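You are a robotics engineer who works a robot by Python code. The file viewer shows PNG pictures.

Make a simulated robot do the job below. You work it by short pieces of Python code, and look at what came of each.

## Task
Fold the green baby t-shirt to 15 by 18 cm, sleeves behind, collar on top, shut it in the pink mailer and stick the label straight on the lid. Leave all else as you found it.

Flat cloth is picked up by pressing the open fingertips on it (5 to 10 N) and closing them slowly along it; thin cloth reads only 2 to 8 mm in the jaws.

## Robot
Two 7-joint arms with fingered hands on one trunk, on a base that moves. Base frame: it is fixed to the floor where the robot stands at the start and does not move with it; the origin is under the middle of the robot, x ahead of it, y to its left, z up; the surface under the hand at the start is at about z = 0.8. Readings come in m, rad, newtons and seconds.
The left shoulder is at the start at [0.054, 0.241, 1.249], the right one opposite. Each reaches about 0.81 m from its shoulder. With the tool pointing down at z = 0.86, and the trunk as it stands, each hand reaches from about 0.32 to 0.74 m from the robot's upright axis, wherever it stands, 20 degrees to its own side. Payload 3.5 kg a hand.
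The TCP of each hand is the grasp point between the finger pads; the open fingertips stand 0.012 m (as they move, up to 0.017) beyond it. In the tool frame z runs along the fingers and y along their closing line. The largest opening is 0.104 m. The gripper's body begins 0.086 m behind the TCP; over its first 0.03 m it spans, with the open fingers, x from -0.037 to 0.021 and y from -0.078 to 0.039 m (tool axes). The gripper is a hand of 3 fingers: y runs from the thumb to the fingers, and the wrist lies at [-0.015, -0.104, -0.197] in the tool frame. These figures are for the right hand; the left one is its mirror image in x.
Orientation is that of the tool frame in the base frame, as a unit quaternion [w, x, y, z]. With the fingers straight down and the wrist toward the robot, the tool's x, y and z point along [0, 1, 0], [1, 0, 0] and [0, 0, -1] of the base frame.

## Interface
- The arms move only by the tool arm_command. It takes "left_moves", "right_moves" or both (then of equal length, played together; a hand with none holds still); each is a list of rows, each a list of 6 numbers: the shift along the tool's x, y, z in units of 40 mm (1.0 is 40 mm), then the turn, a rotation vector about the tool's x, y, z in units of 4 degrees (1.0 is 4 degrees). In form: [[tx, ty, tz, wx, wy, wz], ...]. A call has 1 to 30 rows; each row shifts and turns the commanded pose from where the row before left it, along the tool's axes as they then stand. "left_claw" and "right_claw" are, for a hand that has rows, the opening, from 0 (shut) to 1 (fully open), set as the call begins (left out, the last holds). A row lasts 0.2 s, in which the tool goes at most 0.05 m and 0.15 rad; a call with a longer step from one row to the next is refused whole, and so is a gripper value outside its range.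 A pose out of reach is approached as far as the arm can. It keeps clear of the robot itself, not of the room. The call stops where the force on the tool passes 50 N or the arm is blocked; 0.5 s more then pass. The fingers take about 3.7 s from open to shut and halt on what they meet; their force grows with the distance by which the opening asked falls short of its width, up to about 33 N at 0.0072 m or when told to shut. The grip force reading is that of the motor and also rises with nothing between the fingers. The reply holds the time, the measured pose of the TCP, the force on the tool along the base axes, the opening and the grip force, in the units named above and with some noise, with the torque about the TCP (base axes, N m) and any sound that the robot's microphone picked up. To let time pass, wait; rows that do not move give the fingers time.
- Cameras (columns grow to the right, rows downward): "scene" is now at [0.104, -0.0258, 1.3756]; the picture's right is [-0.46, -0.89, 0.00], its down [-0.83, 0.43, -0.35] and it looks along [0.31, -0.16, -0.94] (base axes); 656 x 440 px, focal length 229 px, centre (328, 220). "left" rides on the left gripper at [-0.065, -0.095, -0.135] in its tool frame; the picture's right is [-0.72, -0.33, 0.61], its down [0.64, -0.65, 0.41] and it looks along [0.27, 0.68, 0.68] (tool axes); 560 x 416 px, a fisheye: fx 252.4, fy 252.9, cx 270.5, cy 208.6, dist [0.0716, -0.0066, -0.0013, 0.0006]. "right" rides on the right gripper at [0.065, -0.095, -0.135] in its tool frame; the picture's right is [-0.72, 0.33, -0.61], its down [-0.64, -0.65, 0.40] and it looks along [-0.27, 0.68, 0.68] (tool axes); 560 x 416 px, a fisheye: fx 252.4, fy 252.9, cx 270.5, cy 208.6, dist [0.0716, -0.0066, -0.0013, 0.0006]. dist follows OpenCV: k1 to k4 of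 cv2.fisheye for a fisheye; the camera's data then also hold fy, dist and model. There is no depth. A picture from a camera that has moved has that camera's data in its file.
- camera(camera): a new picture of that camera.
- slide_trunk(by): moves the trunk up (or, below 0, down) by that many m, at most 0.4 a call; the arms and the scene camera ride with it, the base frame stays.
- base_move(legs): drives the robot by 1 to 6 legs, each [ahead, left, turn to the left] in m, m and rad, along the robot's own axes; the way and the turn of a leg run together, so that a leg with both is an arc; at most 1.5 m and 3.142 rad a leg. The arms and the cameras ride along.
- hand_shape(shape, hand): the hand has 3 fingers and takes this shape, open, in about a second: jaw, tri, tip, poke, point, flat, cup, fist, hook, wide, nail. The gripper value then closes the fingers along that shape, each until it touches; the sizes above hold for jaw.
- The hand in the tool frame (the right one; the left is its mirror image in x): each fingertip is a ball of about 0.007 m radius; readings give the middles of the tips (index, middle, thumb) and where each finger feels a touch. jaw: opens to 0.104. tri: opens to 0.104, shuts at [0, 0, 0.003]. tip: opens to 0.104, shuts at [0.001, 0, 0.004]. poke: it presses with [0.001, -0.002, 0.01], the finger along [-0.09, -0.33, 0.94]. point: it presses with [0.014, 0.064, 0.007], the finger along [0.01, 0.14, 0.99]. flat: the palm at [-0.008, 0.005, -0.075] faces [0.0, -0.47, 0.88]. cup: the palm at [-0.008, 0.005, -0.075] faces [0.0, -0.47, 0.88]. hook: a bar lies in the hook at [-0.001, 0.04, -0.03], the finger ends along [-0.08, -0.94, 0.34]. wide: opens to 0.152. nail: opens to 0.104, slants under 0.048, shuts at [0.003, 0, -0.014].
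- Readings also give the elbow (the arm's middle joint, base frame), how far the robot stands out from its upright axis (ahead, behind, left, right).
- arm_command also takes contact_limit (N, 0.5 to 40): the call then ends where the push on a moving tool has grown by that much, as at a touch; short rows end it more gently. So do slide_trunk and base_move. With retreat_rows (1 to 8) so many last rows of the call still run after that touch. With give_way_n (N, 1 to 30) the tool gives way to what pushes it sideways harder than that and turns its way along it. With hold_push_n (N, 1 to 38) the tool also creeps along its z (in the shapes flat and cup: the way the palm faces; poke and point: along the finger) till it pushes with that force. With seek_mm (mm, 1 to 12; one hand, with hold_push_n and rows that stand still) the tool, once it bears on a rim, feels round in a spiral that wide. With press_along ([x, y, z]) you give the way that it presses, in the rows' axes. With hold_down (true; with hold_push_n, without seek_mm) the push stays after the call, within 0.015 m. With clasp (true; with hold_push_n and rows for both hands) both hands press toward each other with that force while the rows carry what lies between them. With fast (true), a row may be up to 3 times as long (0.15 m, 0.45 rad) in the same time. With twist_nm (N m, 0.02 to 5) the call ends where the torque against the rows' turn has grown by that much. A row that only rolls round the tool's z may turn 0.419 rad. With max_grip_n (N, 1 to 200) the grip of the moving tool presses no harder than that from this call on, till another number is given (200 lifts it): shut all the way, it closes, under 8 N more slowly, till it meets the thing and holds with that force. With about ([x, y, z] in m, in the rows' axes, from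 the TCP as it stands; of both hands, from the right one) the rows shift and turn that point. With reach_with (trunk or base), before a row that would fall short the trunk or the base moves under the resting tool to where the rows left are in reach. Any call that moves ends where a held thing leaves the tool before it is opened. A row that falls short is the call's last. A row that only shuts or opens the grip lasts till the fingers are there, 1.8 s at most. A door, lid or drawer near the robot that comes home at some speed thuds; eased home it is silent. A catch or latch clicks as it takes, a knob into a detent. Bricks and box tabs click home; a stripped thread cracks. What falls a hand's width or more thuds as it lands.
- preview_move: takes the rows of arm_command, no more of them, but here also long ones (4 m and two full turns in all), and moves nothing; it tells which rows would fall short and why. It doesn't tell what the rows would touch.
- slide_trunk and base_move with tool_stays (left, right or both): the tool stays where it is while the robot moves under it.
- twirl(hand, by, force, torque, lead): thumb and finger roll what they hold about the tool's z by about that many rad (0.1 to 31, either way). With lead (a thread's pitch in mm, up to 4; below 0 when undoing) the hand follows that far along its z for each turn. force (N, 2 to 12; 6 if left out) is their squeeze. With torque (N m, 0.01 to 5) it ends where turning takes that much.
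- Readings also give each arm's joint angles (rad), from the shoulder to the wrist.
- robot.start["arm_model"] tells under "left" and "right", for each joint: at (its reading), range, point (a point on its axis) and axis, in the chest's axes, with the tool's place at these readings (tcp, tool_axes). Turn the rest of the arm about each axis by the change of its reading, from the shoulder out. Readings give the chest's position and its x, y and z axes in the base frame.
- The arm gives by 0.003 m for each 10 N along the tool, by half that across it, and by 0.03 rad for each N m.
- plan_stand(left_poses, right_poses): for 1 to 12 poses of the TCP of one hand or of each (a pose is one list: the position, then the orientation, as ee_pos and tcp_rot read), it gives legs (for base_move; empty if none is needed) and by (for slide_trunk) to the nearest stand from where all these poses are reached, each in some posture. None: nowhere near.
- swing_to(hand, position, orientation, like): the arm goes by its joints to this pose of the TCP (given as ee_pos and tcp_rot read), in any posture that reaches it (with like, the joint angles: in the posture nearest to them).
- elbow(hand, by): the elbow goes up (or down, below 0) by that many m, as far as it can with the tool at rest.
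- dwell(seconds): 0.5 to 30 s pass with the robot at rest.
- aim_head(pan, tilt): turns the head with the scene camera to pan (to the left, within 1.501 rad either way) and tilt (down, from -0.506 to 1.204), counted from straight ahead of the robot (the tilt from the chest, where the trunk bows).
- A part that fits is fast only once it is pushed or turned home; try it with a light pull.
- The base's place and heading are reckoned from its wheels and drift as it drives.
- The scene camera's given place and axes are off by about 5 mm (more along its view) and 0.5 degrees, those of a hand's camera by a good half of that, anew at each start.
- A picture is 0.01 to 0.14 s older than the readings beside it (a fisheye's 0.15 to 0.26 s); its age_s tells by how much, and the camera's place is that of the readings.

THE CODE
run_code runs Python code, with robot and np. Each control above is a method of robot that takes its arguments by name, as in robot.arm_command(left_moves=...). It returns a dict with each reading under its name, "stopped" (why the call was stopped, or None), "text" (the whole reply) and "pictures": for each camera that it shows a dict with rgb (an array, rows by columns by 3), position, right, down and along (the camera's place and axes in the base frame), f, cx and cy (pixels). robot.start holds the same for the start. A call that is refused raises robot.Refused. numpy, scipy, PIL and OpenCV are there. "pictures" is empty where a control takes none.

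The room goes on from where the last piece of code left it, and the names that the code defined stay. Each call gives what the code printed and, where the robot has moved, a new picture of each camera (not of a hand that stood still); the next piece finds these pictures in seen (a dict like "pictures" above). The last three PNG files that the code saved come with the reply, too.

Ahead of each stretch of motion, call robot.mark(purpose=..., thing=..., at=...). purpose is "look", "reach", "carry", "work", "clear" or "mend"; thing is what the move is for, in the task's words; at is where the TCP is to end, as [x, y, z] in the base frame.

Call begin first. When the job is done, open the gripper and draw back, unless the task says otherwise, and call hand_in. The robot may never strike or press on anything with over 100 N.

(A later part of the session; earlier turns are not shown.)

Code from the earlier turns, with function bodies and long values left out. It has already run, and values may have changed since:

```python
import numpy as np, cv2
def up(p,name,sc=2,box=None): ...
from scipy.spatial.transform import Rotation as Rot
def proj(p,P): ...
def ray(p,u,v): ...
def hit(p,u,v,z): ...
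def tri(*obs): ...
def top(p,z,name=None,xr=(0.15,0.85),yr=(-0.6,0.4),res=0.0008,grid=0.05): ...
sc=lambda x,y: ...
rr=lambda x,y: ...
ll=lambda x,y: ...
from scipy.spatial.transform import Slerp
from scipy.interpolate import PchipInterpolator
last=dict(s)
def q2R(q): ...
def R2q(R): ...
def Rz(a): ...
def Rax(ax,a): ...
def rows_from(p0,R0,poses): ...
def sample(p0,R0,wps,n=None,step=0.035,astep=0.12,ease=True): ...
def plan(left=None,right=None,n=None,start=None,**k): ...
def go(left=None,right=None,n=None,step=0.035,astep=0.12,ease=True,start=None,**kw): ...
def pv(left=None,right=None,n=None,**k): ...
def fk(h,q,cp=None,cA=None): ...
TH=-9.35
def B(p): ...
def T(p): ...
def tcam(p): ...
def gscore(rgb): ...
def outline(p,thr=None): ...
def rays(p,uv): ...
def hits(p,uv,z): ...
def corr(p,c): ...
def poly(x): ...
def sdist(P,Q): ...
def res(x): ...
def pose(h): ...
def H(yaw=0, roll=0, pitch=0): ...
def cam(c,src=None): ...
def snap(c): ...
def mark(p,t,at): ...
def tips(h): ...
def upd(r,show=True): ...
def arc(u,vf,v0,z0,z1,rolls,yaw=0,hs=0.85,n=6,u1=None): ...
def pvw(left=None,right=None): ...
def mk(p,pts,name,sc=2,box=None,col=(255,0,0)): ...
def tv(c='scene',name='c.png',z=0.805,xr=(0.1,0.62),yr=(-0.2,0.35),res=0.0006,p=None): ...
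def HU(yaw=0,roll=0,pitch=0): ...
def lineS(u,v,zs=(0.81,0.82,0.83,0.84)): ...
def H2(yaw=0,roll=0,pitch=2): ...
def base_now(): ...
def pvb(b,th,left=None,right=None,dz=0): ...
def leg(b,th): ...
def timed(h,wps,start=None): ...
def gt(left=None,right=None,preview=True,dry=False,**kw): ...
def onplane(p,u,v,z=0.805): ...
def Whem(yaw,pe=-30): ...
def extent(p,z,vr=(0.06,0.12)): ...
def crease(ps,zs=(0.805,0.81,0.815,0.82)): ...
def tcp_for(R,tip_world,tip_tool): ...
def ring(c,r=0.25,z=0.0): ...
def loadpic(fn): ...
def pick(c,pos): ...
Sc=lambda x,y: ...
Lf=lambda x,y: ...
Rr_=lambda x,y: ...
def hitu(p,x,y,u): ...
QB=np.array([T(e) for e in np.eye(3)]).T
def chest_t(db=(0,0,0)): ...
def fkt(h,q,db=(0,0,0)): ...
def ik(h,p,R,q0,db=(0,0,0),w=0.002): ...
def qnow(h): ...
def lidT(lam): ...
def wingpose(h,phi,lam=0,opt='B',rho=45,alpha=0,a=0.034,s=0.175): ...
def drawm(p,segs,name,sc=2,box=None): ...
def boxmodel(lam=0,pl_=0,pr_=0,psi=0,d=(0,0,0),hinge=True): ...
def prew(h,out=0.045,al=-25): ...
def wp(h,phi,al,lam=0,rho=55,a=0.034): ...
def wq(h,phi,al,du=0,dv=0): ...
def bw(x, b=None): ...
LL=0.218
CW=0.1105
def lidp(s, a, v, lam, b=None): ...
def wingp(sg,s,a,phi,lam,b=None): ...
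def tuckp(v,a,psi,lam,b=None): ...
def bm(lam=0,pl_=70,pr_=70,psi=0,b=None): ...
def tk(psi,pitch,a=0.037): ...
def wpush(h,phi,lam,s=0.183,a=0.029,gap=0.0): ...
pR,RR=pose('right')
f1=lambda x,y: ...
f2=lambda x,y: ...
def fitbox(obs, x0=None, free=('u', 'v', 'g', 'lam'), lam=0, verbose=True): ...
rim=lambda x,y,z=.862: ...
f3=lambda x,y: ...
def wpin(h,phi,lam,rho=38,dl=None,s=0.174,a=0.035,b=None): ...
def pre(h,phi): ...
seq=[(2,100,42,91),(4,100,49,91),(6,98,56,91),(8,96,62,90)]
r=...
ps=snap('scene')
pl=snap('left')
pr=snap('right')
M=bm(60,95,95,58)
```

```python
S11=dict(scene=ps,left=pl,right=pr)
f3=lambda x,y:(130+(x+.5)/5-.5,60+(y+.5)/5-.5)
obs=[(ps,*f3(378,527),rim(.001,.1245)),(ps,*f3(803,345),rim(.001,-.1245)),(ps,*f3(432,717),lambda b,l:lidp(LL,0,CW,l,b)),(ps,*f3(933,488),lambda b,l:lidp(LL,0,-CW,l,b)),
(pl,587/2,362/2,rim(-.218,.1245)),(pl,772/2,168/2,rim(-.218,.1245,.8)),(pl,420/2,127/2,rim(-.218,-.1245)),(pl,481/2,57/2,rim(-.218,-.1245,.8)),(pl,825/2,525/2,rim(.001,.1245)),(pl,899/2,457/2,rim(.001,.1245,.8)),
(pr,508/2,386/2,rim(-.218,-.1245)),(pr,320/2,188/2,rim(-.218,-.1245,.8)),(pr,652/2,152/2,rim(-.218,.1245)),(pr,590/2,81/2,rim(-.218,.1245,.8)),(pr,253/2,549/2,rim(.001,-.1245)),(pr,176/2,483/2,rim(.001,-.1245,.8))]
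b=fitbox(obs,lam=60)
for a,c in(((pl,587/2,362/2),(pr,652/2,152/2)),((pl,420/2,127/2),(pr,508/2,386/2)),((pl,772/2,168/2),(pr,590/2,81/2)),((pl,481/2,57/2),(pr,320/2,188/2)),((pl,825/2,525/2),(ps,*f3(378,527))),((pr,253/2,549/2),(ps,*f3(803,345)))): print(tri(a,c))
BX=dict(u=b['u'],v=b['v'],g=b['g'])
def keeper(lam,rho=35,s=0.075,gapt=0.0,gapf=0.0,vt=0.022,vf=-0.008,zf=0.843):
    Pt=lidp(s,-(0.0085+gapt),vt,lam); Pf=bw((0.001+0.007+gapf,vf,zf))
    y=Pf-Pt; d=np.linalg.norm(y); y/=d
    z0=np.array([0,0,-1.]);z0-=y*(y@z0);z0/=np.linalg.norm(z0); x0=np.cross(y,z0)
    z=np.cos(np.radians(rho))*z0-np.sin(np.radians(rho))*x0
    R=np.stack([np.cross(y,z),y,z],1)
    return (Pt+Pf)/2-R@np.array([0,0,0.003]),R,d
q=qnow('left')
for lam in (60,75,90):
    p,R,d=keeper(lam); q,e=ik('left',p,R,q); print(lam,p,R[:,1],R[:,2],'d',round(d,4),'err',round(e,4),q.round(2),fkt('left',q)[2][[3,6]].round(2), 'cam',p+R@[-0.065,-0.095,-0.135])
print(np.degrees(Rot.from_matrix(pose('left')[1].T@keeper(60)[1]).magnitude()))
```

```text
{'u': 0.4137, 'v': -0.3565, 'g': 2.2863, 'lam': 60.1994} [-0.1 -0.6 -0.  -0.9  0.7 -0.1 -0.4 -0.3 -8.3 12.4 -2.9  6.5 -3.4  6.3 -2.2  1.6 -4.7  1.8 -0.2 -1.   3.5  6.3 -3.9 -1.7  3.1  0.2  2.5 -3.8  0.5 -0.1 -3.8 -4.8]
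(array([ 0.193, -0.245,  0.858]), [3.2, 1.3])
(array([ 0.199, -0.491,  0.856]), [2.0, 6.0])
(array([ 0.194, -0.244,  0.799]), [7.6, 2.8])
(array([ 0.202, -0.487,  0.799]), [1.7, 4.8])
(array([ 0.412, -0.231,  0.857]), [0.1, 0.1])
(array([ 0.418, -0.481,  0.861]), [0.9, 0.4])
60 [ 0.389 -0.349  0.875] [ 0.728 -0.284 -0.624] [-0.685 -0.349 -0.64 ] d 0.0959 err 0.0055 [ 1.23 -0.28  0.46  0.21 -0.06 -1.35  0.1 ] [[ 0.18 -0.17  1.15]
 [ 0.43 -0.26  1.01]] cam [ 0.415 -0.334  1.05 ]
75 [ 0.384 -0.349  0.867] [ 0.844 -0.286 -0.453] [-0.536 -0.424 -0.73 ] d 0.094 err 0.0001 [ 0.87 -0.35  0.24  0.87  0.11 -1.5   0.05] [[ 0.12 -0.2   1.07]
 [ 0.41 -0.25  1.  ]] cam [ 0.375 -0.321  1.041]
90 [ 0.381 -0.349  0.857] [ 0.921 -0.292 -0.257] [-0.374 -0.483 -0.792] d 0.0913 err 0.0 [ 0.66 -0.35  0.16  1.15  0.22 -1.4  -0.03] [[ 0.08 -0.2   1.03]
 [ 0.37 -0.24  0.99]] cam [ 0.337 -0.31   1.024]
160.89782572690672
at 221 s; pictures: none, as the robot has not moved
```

```python
HZ=0.857
def handpts(h,p,R,op=0.03):
    m=1 if h=='right' else -1; o=op/2+0.007
    P=[(.006*m,o,.004),(-.011*m,o,.004),(0,-o,.003),(.016*m,o+.01,-.038),(-.007*m,o+.025,-.031),(.015*m,.031,-.081),(-.008*m,.034,-.082),(.01*m,-o-.01,-.024),(.013*m,-o-.015,-.049),(0,-.03,-.1),(0,-.06,-.13),(-.015*m,-.104,-.197),(.065*m,-.095,-.135)]
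    rad=[.007,.007,.007,.009,.009,.011,.011,.009,.013,.03,.035,.048,.02]
    return p+np.array(P)@R.T,np.array(rad)
def boxpts(lam,psi,phi=90):
    P=[bw((x,y,z)) for x in np.linspace(-.218,.001,23) for y in(-.1245,.1245) for z in(.81,.835,.858)]+[bw((x,y,z)) for x in(-.218,.001) for y in np.linspace(-.1245,.1245,26) for z in(.81,.835,.858)]
    P+=[lidp(s_,0,v,lam) for s_ in np.linspace(0,LL,23) for v in np.linspace(-CW,CW,23)]
    P+=[wingp(sg,s_,a,phi,lam) for sg in(1,-1) for s_ in np.linspace(.09,.197,12) for a in np.linspace(0,.05,6)]
    P+=[tuckp(v,a,psi,lam) for v in np.linspace(-.102,.102,22) for a in np.linspace(0,.052,7)]
    return np.array(P)
def path(h,wps):
    p0,R0=pose(h);t=[0]+[w[0] for w in wps];P=[p0];Rs=[R0]
    for w in wps: P.append(P[-1] if w[1] is None else np.array(w[1],float));Rs.append(Rs[-1] if w[2] is None else w[2])
    f_=PchipInterpolator([-1]+t+[t[-1]+1],[P[0]]+P+[P[-1]]);g_=Slerp(t,Rot.from_matrix(Rs))
    return [(f_(k),g_(k).as_matrix()) for k in range(1,t[-1]+1)]
def chk(h,wps,BP,op=0.03,doik=True):
    q=qnow(h)
    for k,(p,R) in enumerate(path(h,wps)):
        P,rad=handpts(h,p,R,op(k) if callable(op) else op); D=np.linalg.norm(P[:,None]-BP[None],axis=2).min(1)-rad; s_=''
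        if doik: q,e=ik(h,p,R,q); s_='err %.3f %s el %s'%(e,q.round(2),fkt(h,q)[2][3].round(2))
        print(k+1,p,'box %.3f (%d)'%(D.min(),D.argmin()),'low %.3f'%(P[:,2]-rad).min(),s_)
pL,RL=pose('left')
pk,Rk,d=keeper(60,rho=55,s=0.07,gapt=0.003,gapf=0.006,vt=0.018,vf=-0.006);print(pk,Rk,d)
R1=Rz(-22)@RL
sl=Slerp([0,1],Rot.from_matrix([R1,Rk]));print(np.degrees(Rot.from_matrix(R1.T@Rk).magnitude()))
LW=[(4,pL+[-0.045,0.006,-0.002],Rz(-8)@RL),(7,(0.19,-0.175,0.915),R1),(12,(0.25,-0.125,0.955),sl(0.26).as_matrix()),(18,(0.36,-0.16,0.975),sl(0.62).as_matrix()),(24,(0.415,-0.28,0.945),sl(0.96).as_matrix()),(27,pk+[0.012,0.012,0.022],Rk)]
chk('left',LW,boxpts(60,58),op=lambda k:0.018 if k<7 else min(0.08,0.018+0.0056*(k-6)))
gt(left=LW,dry=True)
```

```text
[ 0.395 -0.349  0.874] [[-0.326  0.744 -0.583]
 [ 0.699 -0.226 -0.679]
 [-0.637 -0.629 -0.446]] 0.09378443352409876
172.00946604157733
1 [ 0.234 -0.251  0.91 ] box 0.008 (1) low 0.812 err 0.000 [-0.42  0.17 -0.31  1.95 -0.87  0.35 -0.8 ] el [-0.22 -0.06  0.98]
2 [ 0.22  -0.25   0.909] box 0.006 (1) low 0.811 err 0.000 [-0.46  0.2  -0.31  1.97 -0.86  0.39 -0.8 ] el [-0.23 -0.05  0.98]
3 [ 0.204 -0.248  0.908] box 0.008 (1) low 0.810 err 0.000 [-0.49  0.22 -0.3   1.99 -0.85  0.43 -0.8 ] el [-0.24 -0.04  0.99]
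4 [ 0.196 -0.246  0.908] box 0.013 (0) low 0.810 err 0.000 [-0.51  0.26 -0.29  2.   -0.84  0.46 -0.79] el [-0.24 -0.03  0.99]
5 [ 0.193 -0.229  0.909] box 0.016 (0) low 0.811 err 0.000 [-0.5   0.36 -0.26  2.   -0.81  0.53 -0.73] el [-0.23  0.    1.  ]
6 [ 0.191 -0.199  0.912] box 0.038 (0) low 0.814 err 0.000 [-0.5   0.47 -0.19  1.98 -0.75  0.63 -0.67] el [-0.22  0.03  1.01]
7 [ 0.19  -0.175  0.915] box 0.060 (0) low 0.817 err 0.000 [-0.48  0.56 -0.14  1.95 -0.7   0.74 -0.63] el [-0.21  0.06  1.02]
8 [ 0.194 -0.16   0.921] box 0.071 (0) low 0.819 err 0.000 [-0.44  0.58 -0.1   1.87 -0.69  0.88 -0.73] el [-0.2   0.06  1.02]
9 [ 0.204 -0.147  0.929] box 0.081 (0) low 0.828 err 0.000 [-0.36  0.6  -0.08  1.79 -0.7   1.01 -0.81] el [-0.18  0.07  1.01]
10 [ 0.219 -0.136  0.939] box 0.089 (0) low 0.840 err 0.000 [-0.27  0.63 -0.07  1.71 -0.71  1.12 -0.88] el [-0.16  0.08  1.01]
11 [ 0.235 -0.128  0.948] box 0.094 (1) low 0.855 err 0.000 [-0.15  0.64 -0.09  1.62 -0.74  1.23 -0.96] el [-0.13  0.08  1.01]
12 [ 0.25  -0.125  0.955] box 0.095 (1) low 0.870 err 0.000 [-0.03  0.65 -0.11  1.52 -0.78  1.32 -1.05] el [-0.1   0.08  1.01]
13 [ 0.266 -0.126  0.96 ] box 0.093 (1) low 0.878 err 0.000 [ 0.11  0.64 -0.16  1.41 -0.84  1.43 -1.16] el [-0.06  0.08  1.01]
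14 [ 0.286 -0.13   0.964] box 0.089 (1) low 0.881 err 0.000 [ 0.27  0.62 -0.21  1.28 -0.91  1.52 -1.28] el [-0.02  0.07  1.01]
15 [ 0.307 -0.136  0.969] box 0.085 (0) low 0.886 err 0.000 [ 0.43  0.59 -0.27  1.15 -0.99  1.61 -1.42] el [0.01 0.06 1.02]
16 [ 0.327 -0.143  0.972] box 0.080 (1) low 0.892 err 0.000 [ 0.59  0.54 -0.33  1.   -1.08  1.68 -1.58] el [0.05 0.05 1.03]
17 [ 0.345 -0.151  0.974] box 0.076 (1) low 0.890 err 0.000 [ 0.74  0.5  -0.39  0.84 -1.17  1.73 -1.76] el [0.09 0.04 1.05]
18 [ 0.36  -0.16   0.975] box 0.072 (1) low 0.888 err 0.000 [ 0.87  0.45 -0.45  0.69 -1.26  1.75 -1.94] el [0.12 0.02 1.07]
19 [ 0.373 -0.172  0.974] box 0.066 (1) low 0.888 err 0.000 [ 0.99  0.4  -0.51  0.56 -1.34  1.75 -2.12] el [0.14 0.   1.09]
20 [ 0.385 -0.19   0.971] box 0.056 (4) low 0.889 err 0.000 [ 1.09  0.32 -0.57  0.43 -1.42  1.72 -2.3 ] el [ 0.16 -0.02  1.11]
21 [ 0.397 -0.212  0.966] box 0.048 (4) low 0.889 err 0.000 [ 1.2   0.23 -0.63  0.26 -1.48  1.66 -2.49] el [ 0.18 -0.05  1.14]
22 [ 0.406 -0.236  0.96 ] box 0.048 (1) low 0.890 err 0.001 [ 1.25  0.16 -0.67  0.21 -1.53  1.58 -2.62] el [ 0.19 -0.07  1.15]
23 [ 0.413 -0.259  0.953] box 0.049 (1) low 0.891 err 0.000 [ 1.24  0.14 -0.7   0.3  -1.57  1.5  -2.66] el [ 0.19 -0.08  1.15]
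24 [ 0.415 -0.28   0.945] box 0.047 (1) low 0.893 err 0.000 [ 1.18  0.16 -0.74  0.51 -1.63  1.42 -2.64] el [ 0.18 -0.07  1.13]
25 [ 0.413 -0.304  0.929] box 0.034 (1) low 0.879 err 0.000 [ 1.17  0.11 -0.76  0.49 -1.65  1.36 -2.67] el [ 0.18 -0.09  1.12]
26 [ 0.409 -0.327  0.907] box 0.018 (1) low 0.859 err 0.000 [ 1.16  0.04 -0.77  0.42 -1.67  1.29 -2.72] el [ 0.18 -0.11  1.12]
27 [ 0.407 -0.337  0.896] box 0.015 (1) low 0.850 err 0.000 [ 1.15  0.02 -0.79  0.42 -1.69  1.25 -2.75] el [ 0.18 -0.11  1.12]
Traceback (most recent call last):
  File "code100", line 30, in <module>
    gt(left=LW,dry=True)
    ~~^^^^^^^^^^^^^^^^^^
  File "code27", line 13, in gt
    assert a<=0.05 and b<=0.15,(k,a,b,np.linalg.norm(A[:,:3],axis=1).argmax(),np.linalg.norm(A[:,3:],axis=1).argmax())
           ^^^^^^^^^^^^^^^^^^^
AssertionError: ('left_moves', 0.03215957553824053, 0.18012789162137427, 25, 12)
at 221 s; pictures: none, as the robot has not moved
```

```python
print(qnow('left'),qnow('right'))
qn=np.array([0.7,0.3,-0.4,1.2,0.8,-1.3,0.0])
for s_,vt,vf,rho in [(0.07,0.018,-0.006,55),(0.065,0.04,-0.005,30),(0.065,0.04,-0.005,45),(0.06,0.055,0.0,20),(0.06,0.055,0.0,35),(0.06,0.03,0.0,45)]:
    p,R,d=keeper(60,rho=rho,s=s_,gapt=0.002,gapf=0.003,vt=vt,vf=vf); q,e=ik('left',p,R,qn)
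    P,rad=handpts('left',p,R,d-0.014);D=np.linalg.norm(P[:,None]-boxpts(60,58)[None],axis=2).min(1)-rad
    p9,R9,d9=keeper(90,rho=rho,s=s_,vt=vt,vf=vf);P,rad=handpts('left',p9,R9,d9-0.014);D9=np.linalg.norm(P[:,None]-boxpts(90,90)[None],axis=2).min(1)-rad
    print(s_,vt,vf,rho,'d %.3f'%d,'rot %.0f'%np.degrees(Rot.from_matrix(R1.T@R).magnitude()),'err %.3f'%e,q.round(2),'y',R[:,1],'z',R[:,2]);print('    ',D[:9],D9[:9])
```

```text
[-0.415  0.129 -0.311  1.944 -0.874  0.335 -0.817] [-0.195  0.625 -0.581  1.916 -2.878 -0.335  1.567]
0.07 0.018 -0.006 55 d 0.091 rot 172 err 0.000 [ 1.06 -0.09 -0.28  0.41  0.94 -1.32  0.34] y [ 0.736 -0.233 -0.636] z [-0.595 -0.671 -0.443]
     [0.009 0.    0.004 0.039 0.038 0.058 0.047 0.029 0.046] [0.006 0.001 0.002 0.028 0.035 0.044 0.031 0.025 0.039]
0.065 0.04 -0.005 30 d 0.095 rot 160 err 0.016 [ 1.25 -0.21 -0.46  0.2   0.77 -1.32 -0.04] y [ 0.674 -0.449 -0.587] z [-0.7   -0.134 -0.701]
     [0.006 0.006 0.004 0.035 0.044 0.07  0.069 0.031 0.053] [0.005 0.004 0.003 0.029 0.037 0.061 0.057 0.03  0.049]
0.065 0.04 -0.005 45 d 0.095 rot 172 err 0.018 [ 1.21 -0.15 -0.35  0.2   0.88 -1.32 -0.01] y [ 0.674 -0.449 -0.587] z [-0.738 -0.358 -0.572]
     [0.008 0.003 0.004 0.039 0.044 0.069 0.064 0.032 0.052] [0.005 0.002 0.003 0.031 0.038 0.056 0.049 0.027 0.044]
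0.06 0.055 0.0 20 d 0.096 rot 147 err 0.014 [ 1.28 -0.25 -0.54  0.2   0.7  -1.33 -0.21] y [ 0.625 -0.55  -0.554] z [-0.617  0.087 -0.782]
     [0.004 0.009 0.005 0.028 0.041 0.067 0.07  0.03  0.051] [0.003 0.006 0.003 0.025 0.035 0.062 0.061 0.03  0.051]
0.06 0.055 0.0 35 d 0.096 rot 159 err 0.021 [ 1.25 -0.18 -0.43  0.2   0.82 -1.34 -0.17] y [ 0.625 -0.55  -0.554] z [-0.72  -0.131 -0.682]
     [0.006 0.007 0.005 0.034 0.044 0.07  0.07  0.032 0.053] [0.004 0.004 0.003 0.029 0.038 0.061 0.058 0.029 0.048]
0.06 0.03 0.0 45 d 0.084 rot 177 err 0.013 [ 1.2  -0.15 -0.35  0.2   0.87 -1.3   0.14] y [ 0.701 -0.33  -0.632] z [-0.706 -0.45  -0.548]
     [0.007 0.002 0.004 0.04  0.043 0.068 0.062 0.031 0.051] [0.006 0.001 0.002 0.031 0.037 0.056 0.047 0.028 0.044]
at 221 s; pictures: none, as the robot has not moved
```

```python
def kp(lam,gt_=0.0,gf=0.0): return keeper(lam,rho=52,s=0.07,gapt=gt_,gapf=gf,vt=0.004,vf=0.006)
pk,Rk,d=kp(60,0.003,0.005);print(pk,Rk,d)
Rm=H(-48,-12,18)
s1=Slerp([0,1],Rot.from_matrix([R1,Rm]));s2=Slerp([0,1],Rot.from_matrix([Rm,Rk]))
print(np.degrees(Rot.from_matrix(R1.T@Rm).magnitude()),np.degrees(Rot.from_matrix(Rm.T@Rk).magnitude()),np.degrees(Rot.from_matrix(R1.T@Rk).magnitude()))
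LW=[(3,pL+[-0.045,0.006,-0.001],Rz(-8)@RL),(6,(0.19,-0.18,0.92),R1),(12,(0.235,-0.135,0.955),s1(0.5).as_matrix()),(18,(0.31,-0.145,0.975),Rm),(24,(0.385,-0.22,0.965),s2(0.55).as_matrix()),(29,pk+[0.016,0.03,0.035],Rk)]
chk('left',LW,boxpts(60,58),op=lambda k:0.018 if k<6 else min(0.08,0.018+0.0056*(k-5)))
gt(left=LW,dry=True)
```

```text
[ 0.394 -0.35   0.874] [[-0.558  0.753 -0.348]
 [ 0.578  0.052 -0.814]
 [-0.595 -0.656 -0.465]] 0.08992650563046622
113.01552555110271 87.5556106173334 163.95379385284096
1 [ 0.23  -0.251  0.91 ] box 0.007 (0) low 0.812 err 0.000 [-0.43  0.18 -0.31  1.96 -0.87  0.36 -0.8 ] el [-0.22 -0.05  0.98]
2 [ 0.209 -0.249  0.909] box 0.007 (1) low 0.811 err 0.000 [-0.48  0.22 -0.3   1.99 -0.85  0.41 -0.8 ] el [-0.23 -0.04  0.99]
3 [ 0.196 -0.246  0.909] box 0.012 (0) low 0.811 err 0.000 [-0.51  0.26 -0.29  2.   -0.84  0.46 -0.79] el [-0.24 -0.03  0.99]
4 [ 0.193 -0.23   0.911] box 0.015 (0) low 0.813 err 0.000 [-0.5   0.36 -0.26  2.   -0.81  0.52 -0.72] el [-0.23  0.    1.  ]
5 [ 0.191 -0.201  0.915] box 0.035 (0) low 0.817 err 0.000 [-0.5   0.47 -0.2   2.   -0.75  0.62 -0.66] el [-0.22  0.03  1.01]
6 [ 0.19 -0.18  0.92] box 0.055 (0) low 0.822 err 0.000 [-0.48  0.57 -0.15  1.97 -0.7   0.72 -0.62] el [-0.21  0.06  1.02]
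7 [ 0.192 -0.168  0.925] box 0.058 (4) low 0.835 err 0.000 [-0.52  0.64 -0.14  2.05 -0.65  0.6  -0.47] el [-0.21  0.08  1.03]
8 [ 0.198 -0.158  0.931] box 0.063 (4) low 0.852 err 0.000 [-0.54  0.73 -0.14  2.12 -0.59  0.47 -0.31] el [-0.21  0.1   1.05]
9 [ 0.205 -0.149  0.938] box 0.070 (4) low 0.871 err 0.000 [-0.53  0.84 -0.15  2.19 -0.52  0.33 -0.16] el [-0.19  0.12  1.07]
10 [ 0.215 -0.141  0.944] box 0.071 (4) low 0.893 err 0.000 [-0.5   0.97 -0.17  2.24 -0.42  0.2  -0.02] el [-0.17  0.15  1.09]
11 [ 0.225 -0.137  0.95 ] box 0.071 (4) low 0.915 err 0.000 [-0.43  1.09 -0.21  2.28 -0.3   0.08  0.12] el [-0.14  0.17  1.11]
12 [ 0.235 -0.135  0.955] box 0.075 (4) low 0.932 err 0.000 [-0.3   1.21 -0.31  2.3  -0.17 -0.02  0.25] el [-0.11  0.18  1.13]
13 [ 0.245 -0.135  0.959] box 0.076 (3) low 0.935 err 0.000 [-0.05  1.3  -0.5   2.3   0.01 -0.09  0.34] el [-0.08  0.19  1.16]
14 [ 0.257 -0.136  0.964] box 0.079 (0) low 0.937 err 0.000 [ 0.34  1.36 -0.84  2.28  0.34 -0.13  0.28] el [-0.06  0.19  1.17]
15 [ 0.27  -0.138  0.968] box 0.082 (0) low 0.941 err 0.000 [ 0.69  1.36 -1.11  2.23  0.84 -0.18  0.02] el [-0.03  0.19  1.18]
16 [ 0.284 -0.14   0.972] box 0.087 (0) low 0.944 err 0.000 [ 0.82  1.31 -1.15  2.16  1.26 -0.29 -0.19] el [-0.02  0.19  1.18]
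17 [ 0.297 -0.142  0.974] box 0.092 (0) low 0.947 err 0.000 [ 0.88  1.25 -1.13  2.07  1.49 -0.41 -0.25] el [-0.    0.18  1.17]
18 [ 0.31  -0.145  0.975] box 0.096 (0) low 0.951 err 0.000 [ 0.92  1.18 -1.11  1.96  1.64 -0.53 -0.24] el [0.02 0.17 1.17]
19 [ 0.323 -0.15   0.975] box 0.099 (0) low 0.954 err 0.000 [ 0.97  1.12 -1.12  1.9   1.61 -0.59 -0.08] el [0.03 0.16 1.16]
20 [ 0.337 -0.16   0.974] box 0.099 (0) low 0.956 err 0.000 [ 1.01  1.05 -1.14  1.83  1.58 -0.65  0.08] el [0.05 0.15 1.16]
21 [ 0.352 -0.173  0.972] box 0.098 (0) low 0.958 err 0.000 [ 1.05  0.98 -1.15  1.76  1.56 -0.7   0.23] el [0.07 0.14 1.15]
22 [ 0.365 -0.188  0.97 ] box 0.087 (2) low 0.954 err 0.000 [ 1.09  0.9  -1.17  1.68  1.54 -0.75  0.37] el [0.08 0.12 1.15]
23 [ 0.376 -0.204  0.968] box 0.076 (2) low 0.947 err 0.000 [ 1.12  0.83 -1.19  1.6   1.54 -0.8   0.5 ] el [0.1  0.11 1.14]
24 [ 0.385 -0.22   0.965] box 0.068 (2) low 0.939 err 0.000 [ 1.14  0.77 -1.2   1.53  1.54 -0.83  0.63] el [0.11 0.09 1.14]
25 [ 0.392 -0.24   0.957] box 0.060 (2) low 0.927 err 0.000 [ 1.15  0.69 -1.22  1.46  1.53 -0.86  0.75] el [0.13 0.07 1.14]
26 [ 0.399 -0.266  0.943] box 0.054 (2) low 0.908 err 0.000 [ 1.15  0.6  -1.24  1.36  1.53 -0.87  0.86] el [0.14 0.05 1.13]
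27 [ 0.404 -0.292  0.927] box 0.040 (1) low 0.888 err 0.000 [ 1.14  0.51 -1.25  1.25  1.54 -0.87  0.95] el [0.15 0.02 1.12]
28 [ 0.408 -0.312  0.914] box 0.028 (1) low 0.871 err 0.000 [ 1.14  0.43 -1.25  1.15  1.56 -0.88  1.03] el [0.16 0.   1.11]
29 [ 0.41  -0.32   0.909] box 0.020 (1) low 0.863 err 0.000 [ 1.13  0.39 -1.25  1.09  1.6  -0.91  1.11] el [ 0.16 -0.01  1.11]
Traceback (most recent call last):
  File "code102", line 8, in <module>
    gt(left=LW,dry=True)
    ~~^^^^^^^^^^^^^^^^^^
  File "code27", line 13, in gt
    assert a<=0.05 and b<=0.15,(k,a,b,np.linalg.norm(A[:,:3],axis=1).argmax(),np.linalg.norm(A[:,3:],axis=1).argmax())
           ^^^^^^^^^^^^^^^^^^^
AssertionError: ('left_moves', 0.030860917966116317, 0.1643744188948771, 26, 10)
at 221 s; pictures: none, as the robot has not moved
```

```python
Rg=Slerp([0,1],Rot.from_matrix([R1,Rk]))(0.55).as_matrix()
Rm2=Slerp([0,1],Rot.from_matrix([Rm,Rg]))(0.45).as_matrix()
a1,a2=[np.degrees(Rot.from_matrix(a.T@b_).magnitude()) for a,b_ in((R1,Rm2),(Rm2,Rk))];print(a1,a2)
n1,n2=int(np.ceil(a1/8.3)),int(np.ceil(a2/8.3))
s1=Slerp([0,1],Rot.from_matrix([R1,Rm2]));s2=Slerp([0,1],Rot.from_matrix([Rm2,Rk]))
k0=6
LW=[(3,pL+[-0.045,0.006,-0.001],Rz(-8)@RL),(6,(0.19,-0.18,0.92),R1),(k0+n1//2,(0.235,-0.135,0.955),s1((n1//2)/n1).as_matrix()),(k0+n1,(0.31,-0.145,0.975),Rm2),(k0+n1+n2//2,(0.38,-0.22,0.965),s2((n2//2)/n2).as_matrix()),(k0+n1+n2,pk+[0.016,0.03,0.035],Rk)]
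gt(left=LW,dry=True)
mark('clear','pink mailer',(0.19,-0.18,0.92))
pR,RR=pose('right')
r=gt(left=[(3,pL+[0,0.003,0],RL)],right=[(3,pR+[0,-0.005,0],RR)],left_claw=0.15)
r=gt(left=LW[:2])
mark('reach','pink mailer',pk)
r=gt(left=[(k-k0,a,b_) for k,a,b_ in LW[2:]],left_claw=(d-0.014)/0.104,max_grip_n=25)
ps=snap('scene'); pl=snap('left'); pr=snap('right')
M=bm(60,90,90,58);drawm(ps,M,'a.png',5,(130,60,360,260));drawm(pl,M,'b.png',2);drawm(pr,M,'c.png',2);print(tips('left'))
```

```text
176.34694059828047 21.00748483047388
Traceback (most recent call last):
  File "code103", line 8, in <module>
    gt(left=LW,dry=True)
    ~~^^^^^^^^^^^^^^^^^^
  File "code27", line 13, in gt
    assert a<=0.05 and b<=0.15,(k,a,b,np.linalg.norm(A[:,:3],axis=1).argmax(),np.linalg.norm(A[:,3:],axis=1).argmax())
           ^^^^^^^^^^^^^^^^^^^
AssertionError: ('left_moves', 0.10307764064044152, 0.1399015790572209, 28, 14)
at 221 s; pictures: none, as the robot has not moved
```

```python
s1=Slerp([0,1],Rot.from_matrix([R1,Rm]));s2=Slerp([0,1],Rot.from_matrix([Rm,Rk]))
LW=[(3,pL+[-0.045,0.006,-0.001],Rz(-8)@RL),(6,(0.19,-0.18,0.92),R1),(13,(0.235,-0.135,0.955),s1(0.5).as_matrix()),(20,(0.31,-0.145,0.975),Rm),(26,(0.385,-0.22,0.965),s2(6/11).as_matrix()),(31,pk+[0.016,0.03,0.035],Rk)]
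gt(left=LW,dry=True)
r=pvw(left=[(a,b_) for k,a,b_ in LW]+[(pk,Rk),kp(90)[:2]])
assert 'every row is in reach' in r['text']
mark('clear','pink mailer',(0.19,-0.18,0.92))
pR,RR=pose('right')
r=gt(left=[(3,pL+[0,0.003,0],RL)],right=[(3,pR+[0,-0.005,0],RR)],left_claw=0.15)
r=gt(left=LW[:2])
mark('reach','pink mailer',pk)
r=gt(left=[(k-6,a,b_) for k,a,b_ in LW[2:]],left_claw=(d-0.014)/0.104,max_grip_n=25)
ps=snap('scene'); pl=snap('left'); pr=snap('right')
M=bm(60,90,90,58);drawm(ps,M,'a.png',5,(130,60,360,260));drawm(pl,M,'b.png',2);drawm(pr,M,'c.png',2);print(tips('left'))
```

```text
ok 31
every row is in reach
left fingertips at the last pose, as now bent (base frame): [[0.327, -0.415, 0.854], [0.325, -0.405, 0.843], [0.314, -0.41, 0.854]]
t 222.4 stopped None
  left [ 0.24  -0.249  0.909] z [0.99 0.06 0.1 ] y [ 0.06 -1.   -0.01] F [ 0.4 -1.4  1.8] w 0.0144 g 0.1 el [-0.218 -0.065  0.975]
  right [ 0.254 -0.472  0.91 ] z [0.99 0.06 0.11] y [-0.06  1.   -0.01] F [-0.5 -4.  -4.2] w 0.0011 g 10.1 el [-0.141 -0.751  1.005]
   right_touch [[0.0064, -0.0003, 0.0035], [-0.0105, 0.0001, 0.0031], [-0.0008, -0.003, 0.0027]]
t 224.1 stopped None
  left [ 0.19  -0.179  0.92 ] z [ 0.94 -0.32  0.11] y [-0.32 -0.95 -0.01] F [-0.2 -2.2  2. ] w 0.0159 g 0.0 el [-0.211  0.062  1.02 ]
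  right [ 0.254 -0.472  0.91 ] z [0.99 0.06 0.11] y [-0.06  1.   -0.01] F [ 0.9 -3.3 -4. ] w 0.0012 g 10.8 el [-0.141 -0.751  1.005]
   right_touch [[0.0058, -0.0004, 0.0041], [-0.0111, -0.0001, 0.0033], [-0.0016, -0.0029, 0.0024]]
t 229.5 stopped None
  left [ 0.411 -0.32   0.908] z [-0.35 -0.81 -0.47] y [ 0.75  0.05 -0.66] F [ 1.1 -1.9  2. ] w 0.076 g 0.0 el [ 0.166 -0.007  1.128]
  right [ 0.254 -0.472  0.91 ] z [0.99 0.06 0.11] y [-0.06  1.   -0.01] F [ 0.1 -3.6 -4. ] w 0.0016 g 11.0 el [-0.141 -0.751  1.005]
   right_touch [[0.0062, 0.0001, 0.0044], [-0.0098, -0.0007, 0.0038], [-0.0003, -0.0021, 0.002]]
[[ 0.446 -0.325  0.88 ]
 [ 0.436 -0.314  0.87 ]
 [ 0.375 -0.325  0.937]]
at 230 s; pictures: scene, right, left, a.png, b.png, c.png
```

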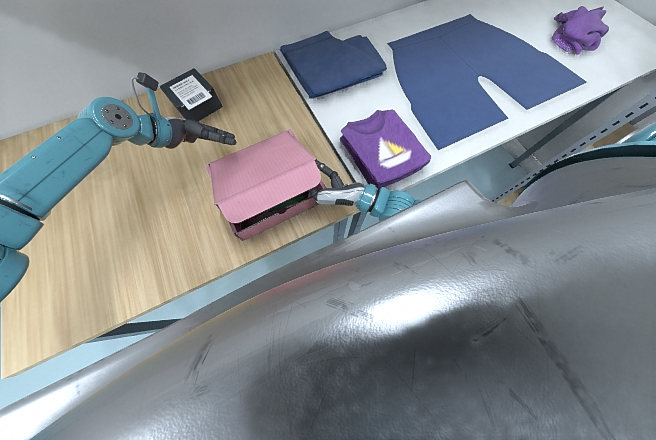

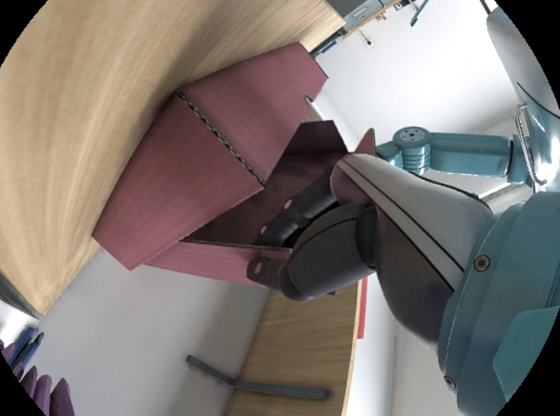

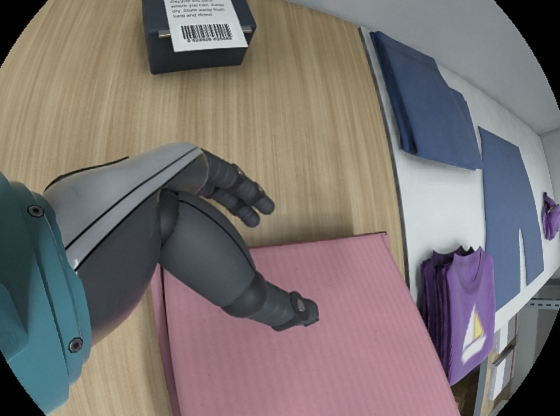

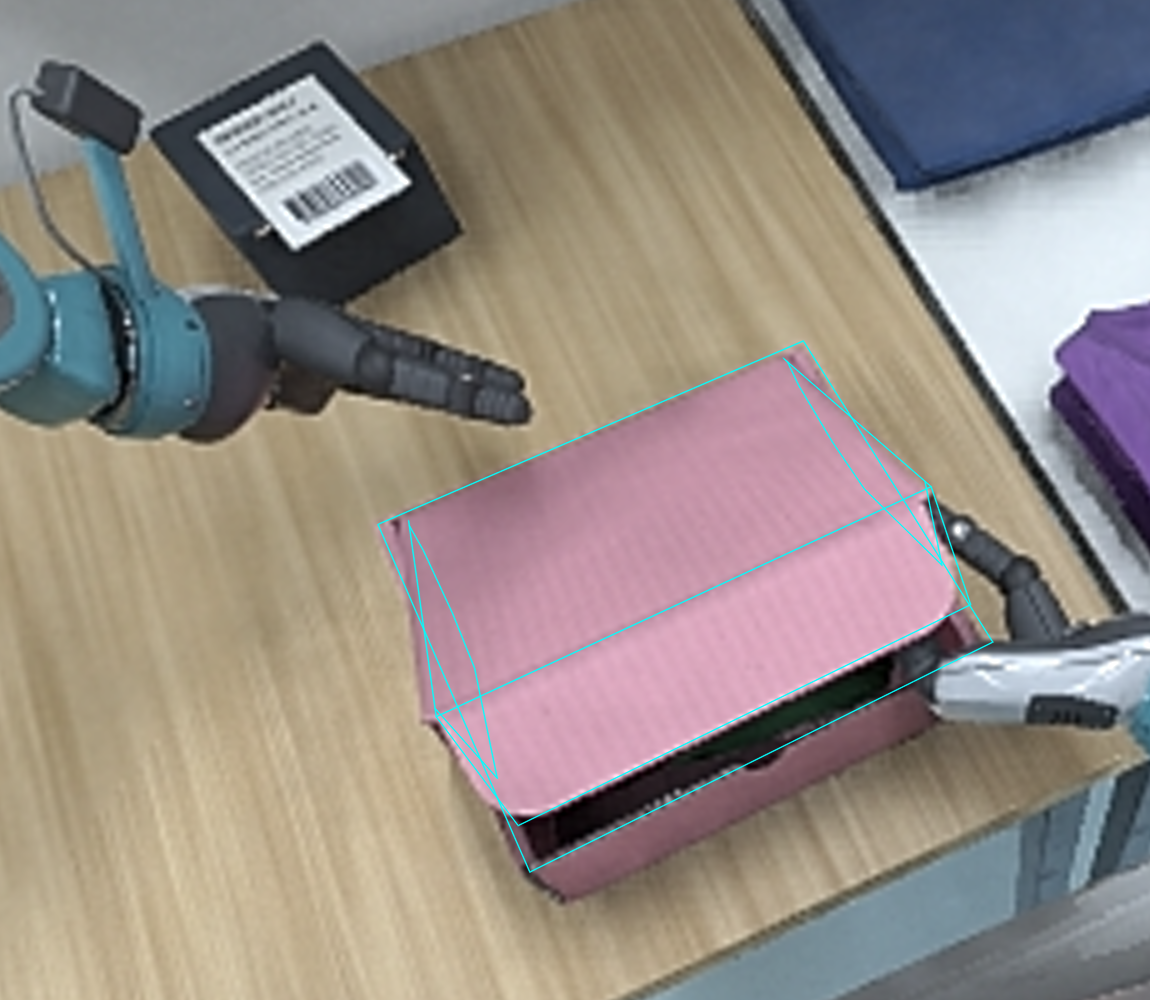

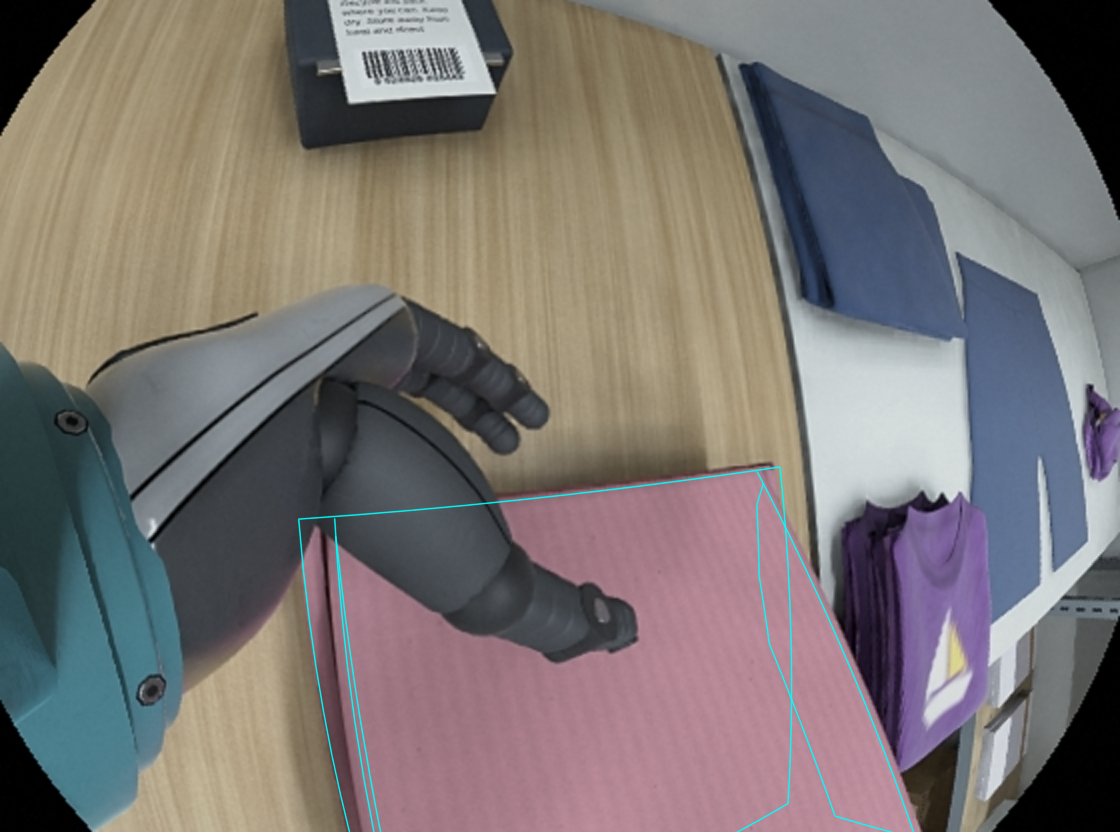

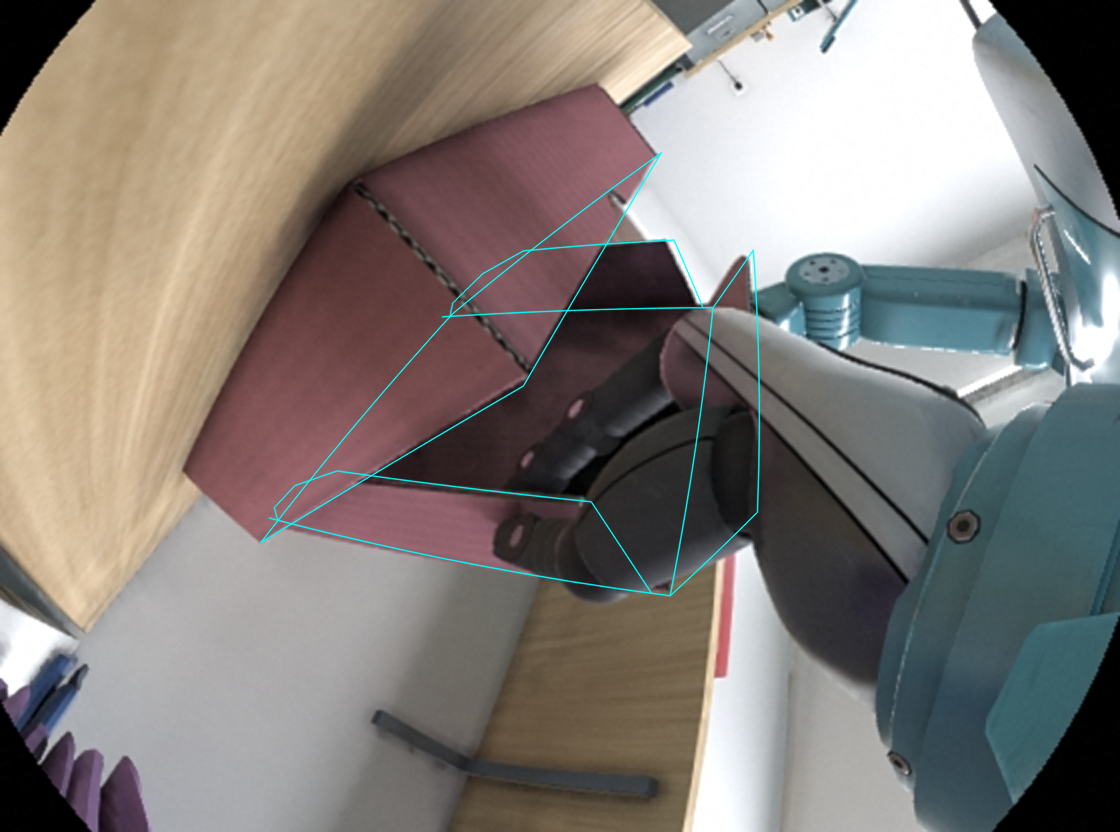

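```python
from scipy.optimize import brentq
BX=dict(u=0.414,v=-0.3555,g=2.6)
TL=np.array(last['left_fingertips']);print(TL)
Rk0=pose('left')[1].copy()
def keep2(lam,gapt=0.0,gapf=0.0):
    Pm=bw((0.001+0.007+gapf,0.012,0.838)); ax=Rz(BX['g'])@np.array([0,1.,0]); o=lidp(0,0,0,lam); N=o-lidp(0,1,0,lam)
    def f(th):
        R=Rax(ax,th)@Rk0; return (Pm+R@(TL[2]-TL[1])-o)@N-(0.0085+gapt)
    th=brentq(f,-50,20); R=Rax(ax,th)@Rk0; return Pm-R@TL[1],R
for l in(60,70,80,90):
    p,R=keep2(l);print(l,p,R[:,1],p+TL@R.T)
def Bor(dl,rho,g=None):
    g=BX['g'] if g is None else g; f=np.radians(dl); w=np.array([-np.sin(f),-np.cos(f),0]); n=np.array([-np.cos(f),np.sin(f),0])
    z=-np.cos(np.radians(rho))*np.array([0,0,1.])-np.sin(np.radians(rho))*w
    return Rz(g)@np.stack([np.cross(n,z),n,z],1)
RT=Bor(62,68); SH=np.array([[0.006,0.007,0.004],[-0.011,0.007,0.004],[0,-0.008,0.003]])
def tpush(psi,lam,a,gap=0.0,v=0.008,R=None):
    R=RT if R is None else R
    c=tuckp(v,a,psi,lam); n=tuckp(v,1,psi-90,lam)-tuckp(v,0,psi-90,lam)
    return c+n*(0.0085+gap+(-(SH@R.T)@n).max()),R
pR,RR=pose('right')
RW=[(3,pR+[-0.05,-0.008,-0.002],Rz(8)@RR),(6,(0.158,-0.462,0.915),Bor(72,88)),(9,(0.148,-0.42,0.965),Bor(64,74)),(12,*tpush(58,60,0.039,0.014))]
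chk('right',RW,boxpts(60,58),op=0.016)
r=pvw(right=[(a,b_) for k,a,b_ in RW]+[tpush(85,63,0.035),tpush(110,66,0.03),tpush(110,80,0.03)])
mark('reach','pink mailer',keep2(60)[0])
p1,Rk1=keep2(60,0.006,0.004);p2,Rk2=keep2(60.5,0.0,0.001)
r=gt(left=[(4,p1,Rk1),(7,p2,Rk2)],contact_limit=4)
print(tips('left'))
```

```text
[[-0.006  0.045  0.004]
 [ 0.012  0.045  0.004]
 [ 0.    -0.046  0.003]]
60 [ 0.393 -0.349  0.874] [ 0.795  0.056 -0.604] [[ 0.43  -0.354  0.849]
 [ 0.421 -0.343  0.838]
 [ 0.355 -0.354  0.901]]
70 [ 0.388 -0.35   0.87 ] [ 0.874  0.059 -0.483] [[ 0.429 -0.354  0.85 ]
 [ 0.421 -0.343  0.838]
 [ 0.347 -0.354  0.89 ]]
80 [ 0.384 -0.35   0.864] [ 0.936  0.062 -0.347] [[ 0.427 -0.354  0.851]
 [ 0.421 -0.343  0.838]
 [ 0.34  -0.355  0.879]]
90 [ 0.38  -0.35   0.858] [ 0.978  0.064 -0.198] [[ 0.425 -0.354  0.851]
 [ 0.421 -0.343  0.838]
 [ 0.335 -0.355  0.865]]
1 [-0.816 -0.527 -0.442] box 1.594 (3) low -0.692 err 0.000 [ 0.97  0.32  0.04  2.17 -2.62 -0.6   1.27] el [-0.79 -0.52 -0.92]
2 [-0.84  -0.531 -0.443] box 1.611 (3) low -0.693 err 0.000 [ 0.95  0.29  0.08  2.27 -2.57 -0.51  1.27] el [-0.79 -0.52 -0.92]
3 [-0.853 -0.533 -0.443] box 1.621 (3) low -0.694 err 0.000 [ 0.95  0.27  0.11  2.32 -2.53 -0.46  1.28] el [-0.79 -0.51 -0.92]
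4 [-0.591 -0.518 -0.098] box 1.190 (0) low -0.361 err 0.012 [ 2.47  0.28 -0.95  0.21 -2.81 -0.59  2.49] el [-0.83 -0.49 -0.53]
5 [-0.104 -0.488  0.549] box 0.391 (1) low 0.376 err 0.797 [ 2.62  0.14 -1.49  0.2  -2.46 -0.12  2.72] el [-0.85 -0.44 -0.51]
6 [ 0.158 -0.462  0.915] box 0.024 (1) low 0.835 err 1.255 [ 2.63  0.12 -1.69  0.2  -2.26 -0.12  2.81] el [-0.85 -0.43 -0.51]
7 [ 0.155 -0.447  0.941] box 0.013 (2) low 0.873 err 1.277 [ 2.64  0.11 -1.69  0.2  -2.22 -0.12  2.82] el [-0.86 -0.43 -0.51]
8 [ 0.151 -0.434  0.957] box 0.021 (2) low 0.900 err 1.289 [ 2.65  0.11 -1.71  0.2  -2.17 -0.12  2.84] el [-0.86 -0.43 -0.5 ]
9 [ 0.148 -0.42   0.965] box 0.027 (2) low 0.920 err 1.296 [ 2.66  0.1  -1.72  0.2  -2.12 -0.12  2.85] el [-0.86 -0.43 -0.5 ]
10 [ 0.156 -0.397  0.969] box 0.024 (2) low 0.929 err 1.304 [ 2.65  0.09 -1.72  0.2  -2.11 -0.12  2.86] el [-0.86 -0.42 -0.5 ]
11 [ 0.17  -0.371  0.971] box 0.019 (2) low 0.936 err 1.315 [ 2.65  0.08 -1.72  0.2  -2.1  -0.12  2.86] el [-0.86 -0.42 -0.51]
12 [ 0.178 -0.358  0.972] box 0.016 (2) low 0.943 err 1.321 [ 2.65  0.07 -1.72  0.2  -2.09 -0.12  2.86] el [-0.86 -0.42 -0.51]
Traceback (most recent call last):
  File "code105", line 24, in <module>
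    r=pvw(right=[(a,b_) for k,a,b_ in RW]+[tpush(85,63,0.035),tpush(110,66,0.03),tpush(110,80,0.03)])
  File "code7", line 37, in pvw
    r=robot.preview_move(**m);print(r['text']);return r
Refused: 37.84756815132027 is not a number from -37.5 to 37.5
at 230 s; pictures: none, as the robot has not moved
```

```python
RTK=Bor(62,68); RT=Rz(TH)
print(np.abs(RT.T-QB).max(),pose('right')[0],pose('left')[0])
def tpush(psi,lam,a,gap=0.0,v=0.008,R=None):
    R=RTK if R is None else R
    c=tuckp(v,a,psi,lam); n=tuckp(v,1,psi-90,lam)-tuckp(v,0,psi-90,lam)
    return c+n*(0.0085+gap+(-(SH@R.T)@n).max()),R
pR,RR=pose('right')
RW=[(3,pR+[-0.05,-0.008,-0.002],Rz(8)@RR),(6,(0.158,-0.462,0.915),Bor(72,88)),(9,(0.148,-0.42,0.965),Bor(64,74)),(12,*tpush(58,60,0.039,0.014))]
chk('right',RW,boxpts(60,58),op=0.016)
r=pvw(right=[(a,b_) for k,a,b_ in RW]+[tpush(85,63,0.035),tpush(110,66,0.03),tpush(110,80,0.03)])
print(Rk0-pose('left')[1])
```

```text
0.0 [ 0.254 -0.472  0.91 ] [ 0.411 -0.32   0.908]
1 [ 0.244 -0.474  0.909] box 0.008 (2) low 0.811 err 0.000 [-0.17  0.72 -0.64  1.92 -2.78 -0.39  1.52] el [-0.14 -0.77  1.01]
2 [ 0.224 -0.478  0.909] box 0.006 (1) low 0.810 err 0.000 [-0.2   0.79 -0.66  1.94 -2.79 -0.45  1.54] el [-0.14 -0.78  1.03]
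3 [ 0.204 -0.48   0.908] box 0.016 (0) low 0.810 err 0.000 [-0.23  0.84 -0.69  1.95 -2.81 -0.5   1.55] el [-0.14 -0.79  1.04]
4 [ 0.186 -0.477  0.909] box 0.015 (1) low 0.817 err 0.000 [-0.24  0.91 -0.71  2.01 -2.8  -0.48  1.58] el [-0.14 -0.81  1.05]
5 [ 0.169 -0.47   0.911] box 0.018 (1) low 0.825 err 0.000 [-0.25  0.96 -0.74  2.07 -2.8  -0.44  1.61] el [-0.14 -0.82  1.07]
6 [ 0.158 -0.462  0.915] box 0.024 (1) low 0.835 err 0.000 [-0.23  1.01 -0.78  2.12 -2.81 -0.4   1.65] el [-0.13 -0.82  1.08]
7 [ 0.153 -0.451  0.929] box 0.019 (2) low 0.860 err 0.000 [-0.18  1.07 -0.8   2.23 -2.78 -0.26  1.7 ] el [-0.12 -0.83  1.09]
8 [ 0.149 -0.436  0.951] box 0.019 (2) low 0.894 err 0.000 [-0.1   1.12 -0.83  2.36 -2.73 -0.09  1.76] el [-0.11 -0.84  1.1 ]
9 [ 0.148 -0.42   0.965] box 0.027 (2) low 0.920 err 0.000 [ 0.06  1.14 -0.92  2.44 -2.65  0.06  1.81] el [-0.08 -0.84  1.1 ]
10 [ 0.156 -0.397  0.969] box 0.024 (2) low 0.929 err 0.000 [ 0.16  1.05 -0.96  2.45 -2.62  0.2   1.82] el [-0.07 -0.83  1.08]
11 [ 0.17  -0.371  0.971] box 0.019 (2) low 0.936 err 0.000 [ 0.27  0.93 -1.    2.43 -2.57  0.35  1.83] el [-0.05 -0.81  1.06]
12 [ 0.178 -0.358  0.972] box 0.016 (2) low 0.943 err 0.000 [ 0.34  0.88 -1.02  2.41 -2.53  0.43  1.84] el [-0.03 -0.8   1.05]
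every row is in reach
right fingertips at the last pose, as now bent (base frame): [[0.13, -0.379, 0.856], [0.134, -0.375, 0.871], [0.134, -0.39, 0.862]]
[[0. 0. 0.]
 [0. 0. 0.]
 [0. 0. 0.]]
at 230 s; pictures: scene
```

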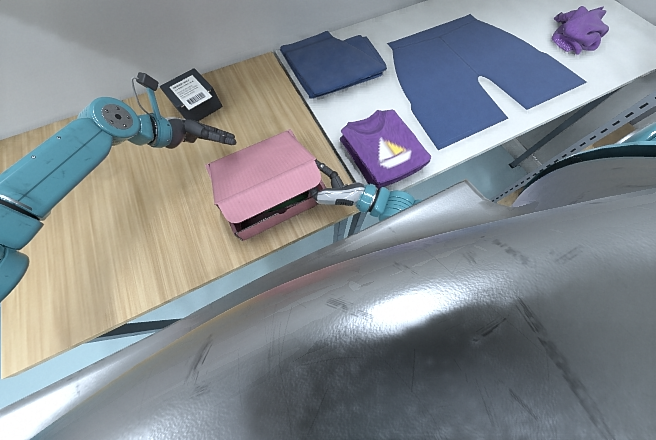

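```python
mark('reach','pink mailer',keep2(60)[0])
p1,Rk1=keep2(60,0.006,0.005);p2,Rk2=keep2(60.5,0.0,0.001)
r=gt(left=[(4,p1,Rk1),(7,p2,Rk2)],contact_limit=4)
print(tips('left'))
RW=[(3,pR+[-0.05,-0.008,-0.002],Rz(8)@RR),(6,(0.158,-0.462,0.915),Bor(72,88)),(9,(0.148,-0.42,0.965),Bor(64,74)),(12,*tpush(58,60,0.036,0.012))]
mark('clear','pink mailer',RW[0][1])
r=gt(right=[(3,pR+[0,-0.002,0],RR)],right_claw=0.14)
r=gt(right=RW[:1])
mark('reach','pink mailer',RW[-1][1])
r=gt(right=[(k-3,a,b_) for k,a,b_ in RW[1:]],right_claw=0)
ps=snap('scene'); pl=snap('left'); pr=snap('right')
M=bm(60,90,90,58);drawm(ps,M,'a.png',5,(130,60,360,260));drawm(pl,M,'b.png',2);drawm(pr,M,'c.png',2);print(tips('left'),tips('right'))
```

```text
t 232.4 stopped None
  left [ 0.394 -0.349  0.874] z [-0.31 -0.81 -0.49] y [ 0.8   0.05 -0.6 ] F [ 2.3 -2.6  2.8] w 0.076 g 0.0 el [ 0.161 -0.014  1.114]
  right [ 0.254 -0.472  0.91 ] z [0.99 0.06 0.11] y [-0.06  1.   -0.01] F [ 0.4 -3.5 -4.5] w 0.0016 g 11.0 el [-0.141 -0.751  1.005]
   left_touch [None, None, [0.0051, -0.0495, 0.012]]
   right_touch [[0.0043, 0.0001, 0.0031], [-0.0114, -0.0003, 0.0024], [-0.0004, -0.0033, 0.0022]]
[[ 0.431 -0.353  0.849]
 [ 0.422 -0.342  0.838]
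 [ 0.357 -0.355  0.901]]
t 234.3 stopped None
  left [ 0.394 -0.349  0.875] z [-0.31 -0.81 -0.49] y [ 0.8   0.05 -0.6 ] F [ 2.8 -2.2  3.6] w 0.0766 g 0.1 el [ 0.161 -0.015  1.114]
  right [ 0.255 -0.473  0.91 ] z [0.99 0.06 0.11] y [-0.06  1.   -0.01] F [ 0.2 -3.4 -5.9] w 0.0161 g 0.0 el [-0.132 -0.76   1.011]
   left_touch [None, None, [0.0059, -0.051, 0.0109]]
t 235.8 stopped None
  left [ 0.393 -0.35   0.874] z [-0.31 -0.81 -0.49] y [ 0.8   0.06 -0.6 ] F [ 2.  -2.   4.9] w 0.0751 g 0.0 el [ 0.162 -0.015  1.114]
  right [ 0.205 -0.48   0.908] z [0.97 0.2  0.1 ] y [-0.2   0.98 -0.01] F [-0.  -3.6 -5. ] w 0.0161 g 0.1 el [-0.113 -0.808  1.053]
   left_touch [None, None, [0.0043, -0.0509, 0.0099]]
t 238.8 stopped None
  left [ 0.394 -0.35   0.875] z [-0.31 -0.81 -0.49] y [ 0.8   0.06 -0.6 ] F [ 2.3 -2.4  4.4] w 0.0748 g 0.0 el [ 0.162 -0.015  1.114]
  right [ 0.18  -0.359  0.972] z [ 0.8   0.48 -0.37] y [-0.51  0.86 -0.  ] F [-0.4 -2.9 -2.7] w 0.0 g 2.8 el [-0.051 -0.785  1.032]
   left_touch [None, None, [0.0058, -0.0499, 0.0112]]
[[ 0.431 -0.354  0.85 ]
 [ 0.423 -0.343  0.839]
 [ 0.357 -0.355  0.901]] [[ 0.179 -0.355  0.964]
 [ 0.185 -0.352  0.981]
 [ 0.185 -0.361  0.971]]
at 239 s; pictures: scene, right, left, a.png, b.png, c.png
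```

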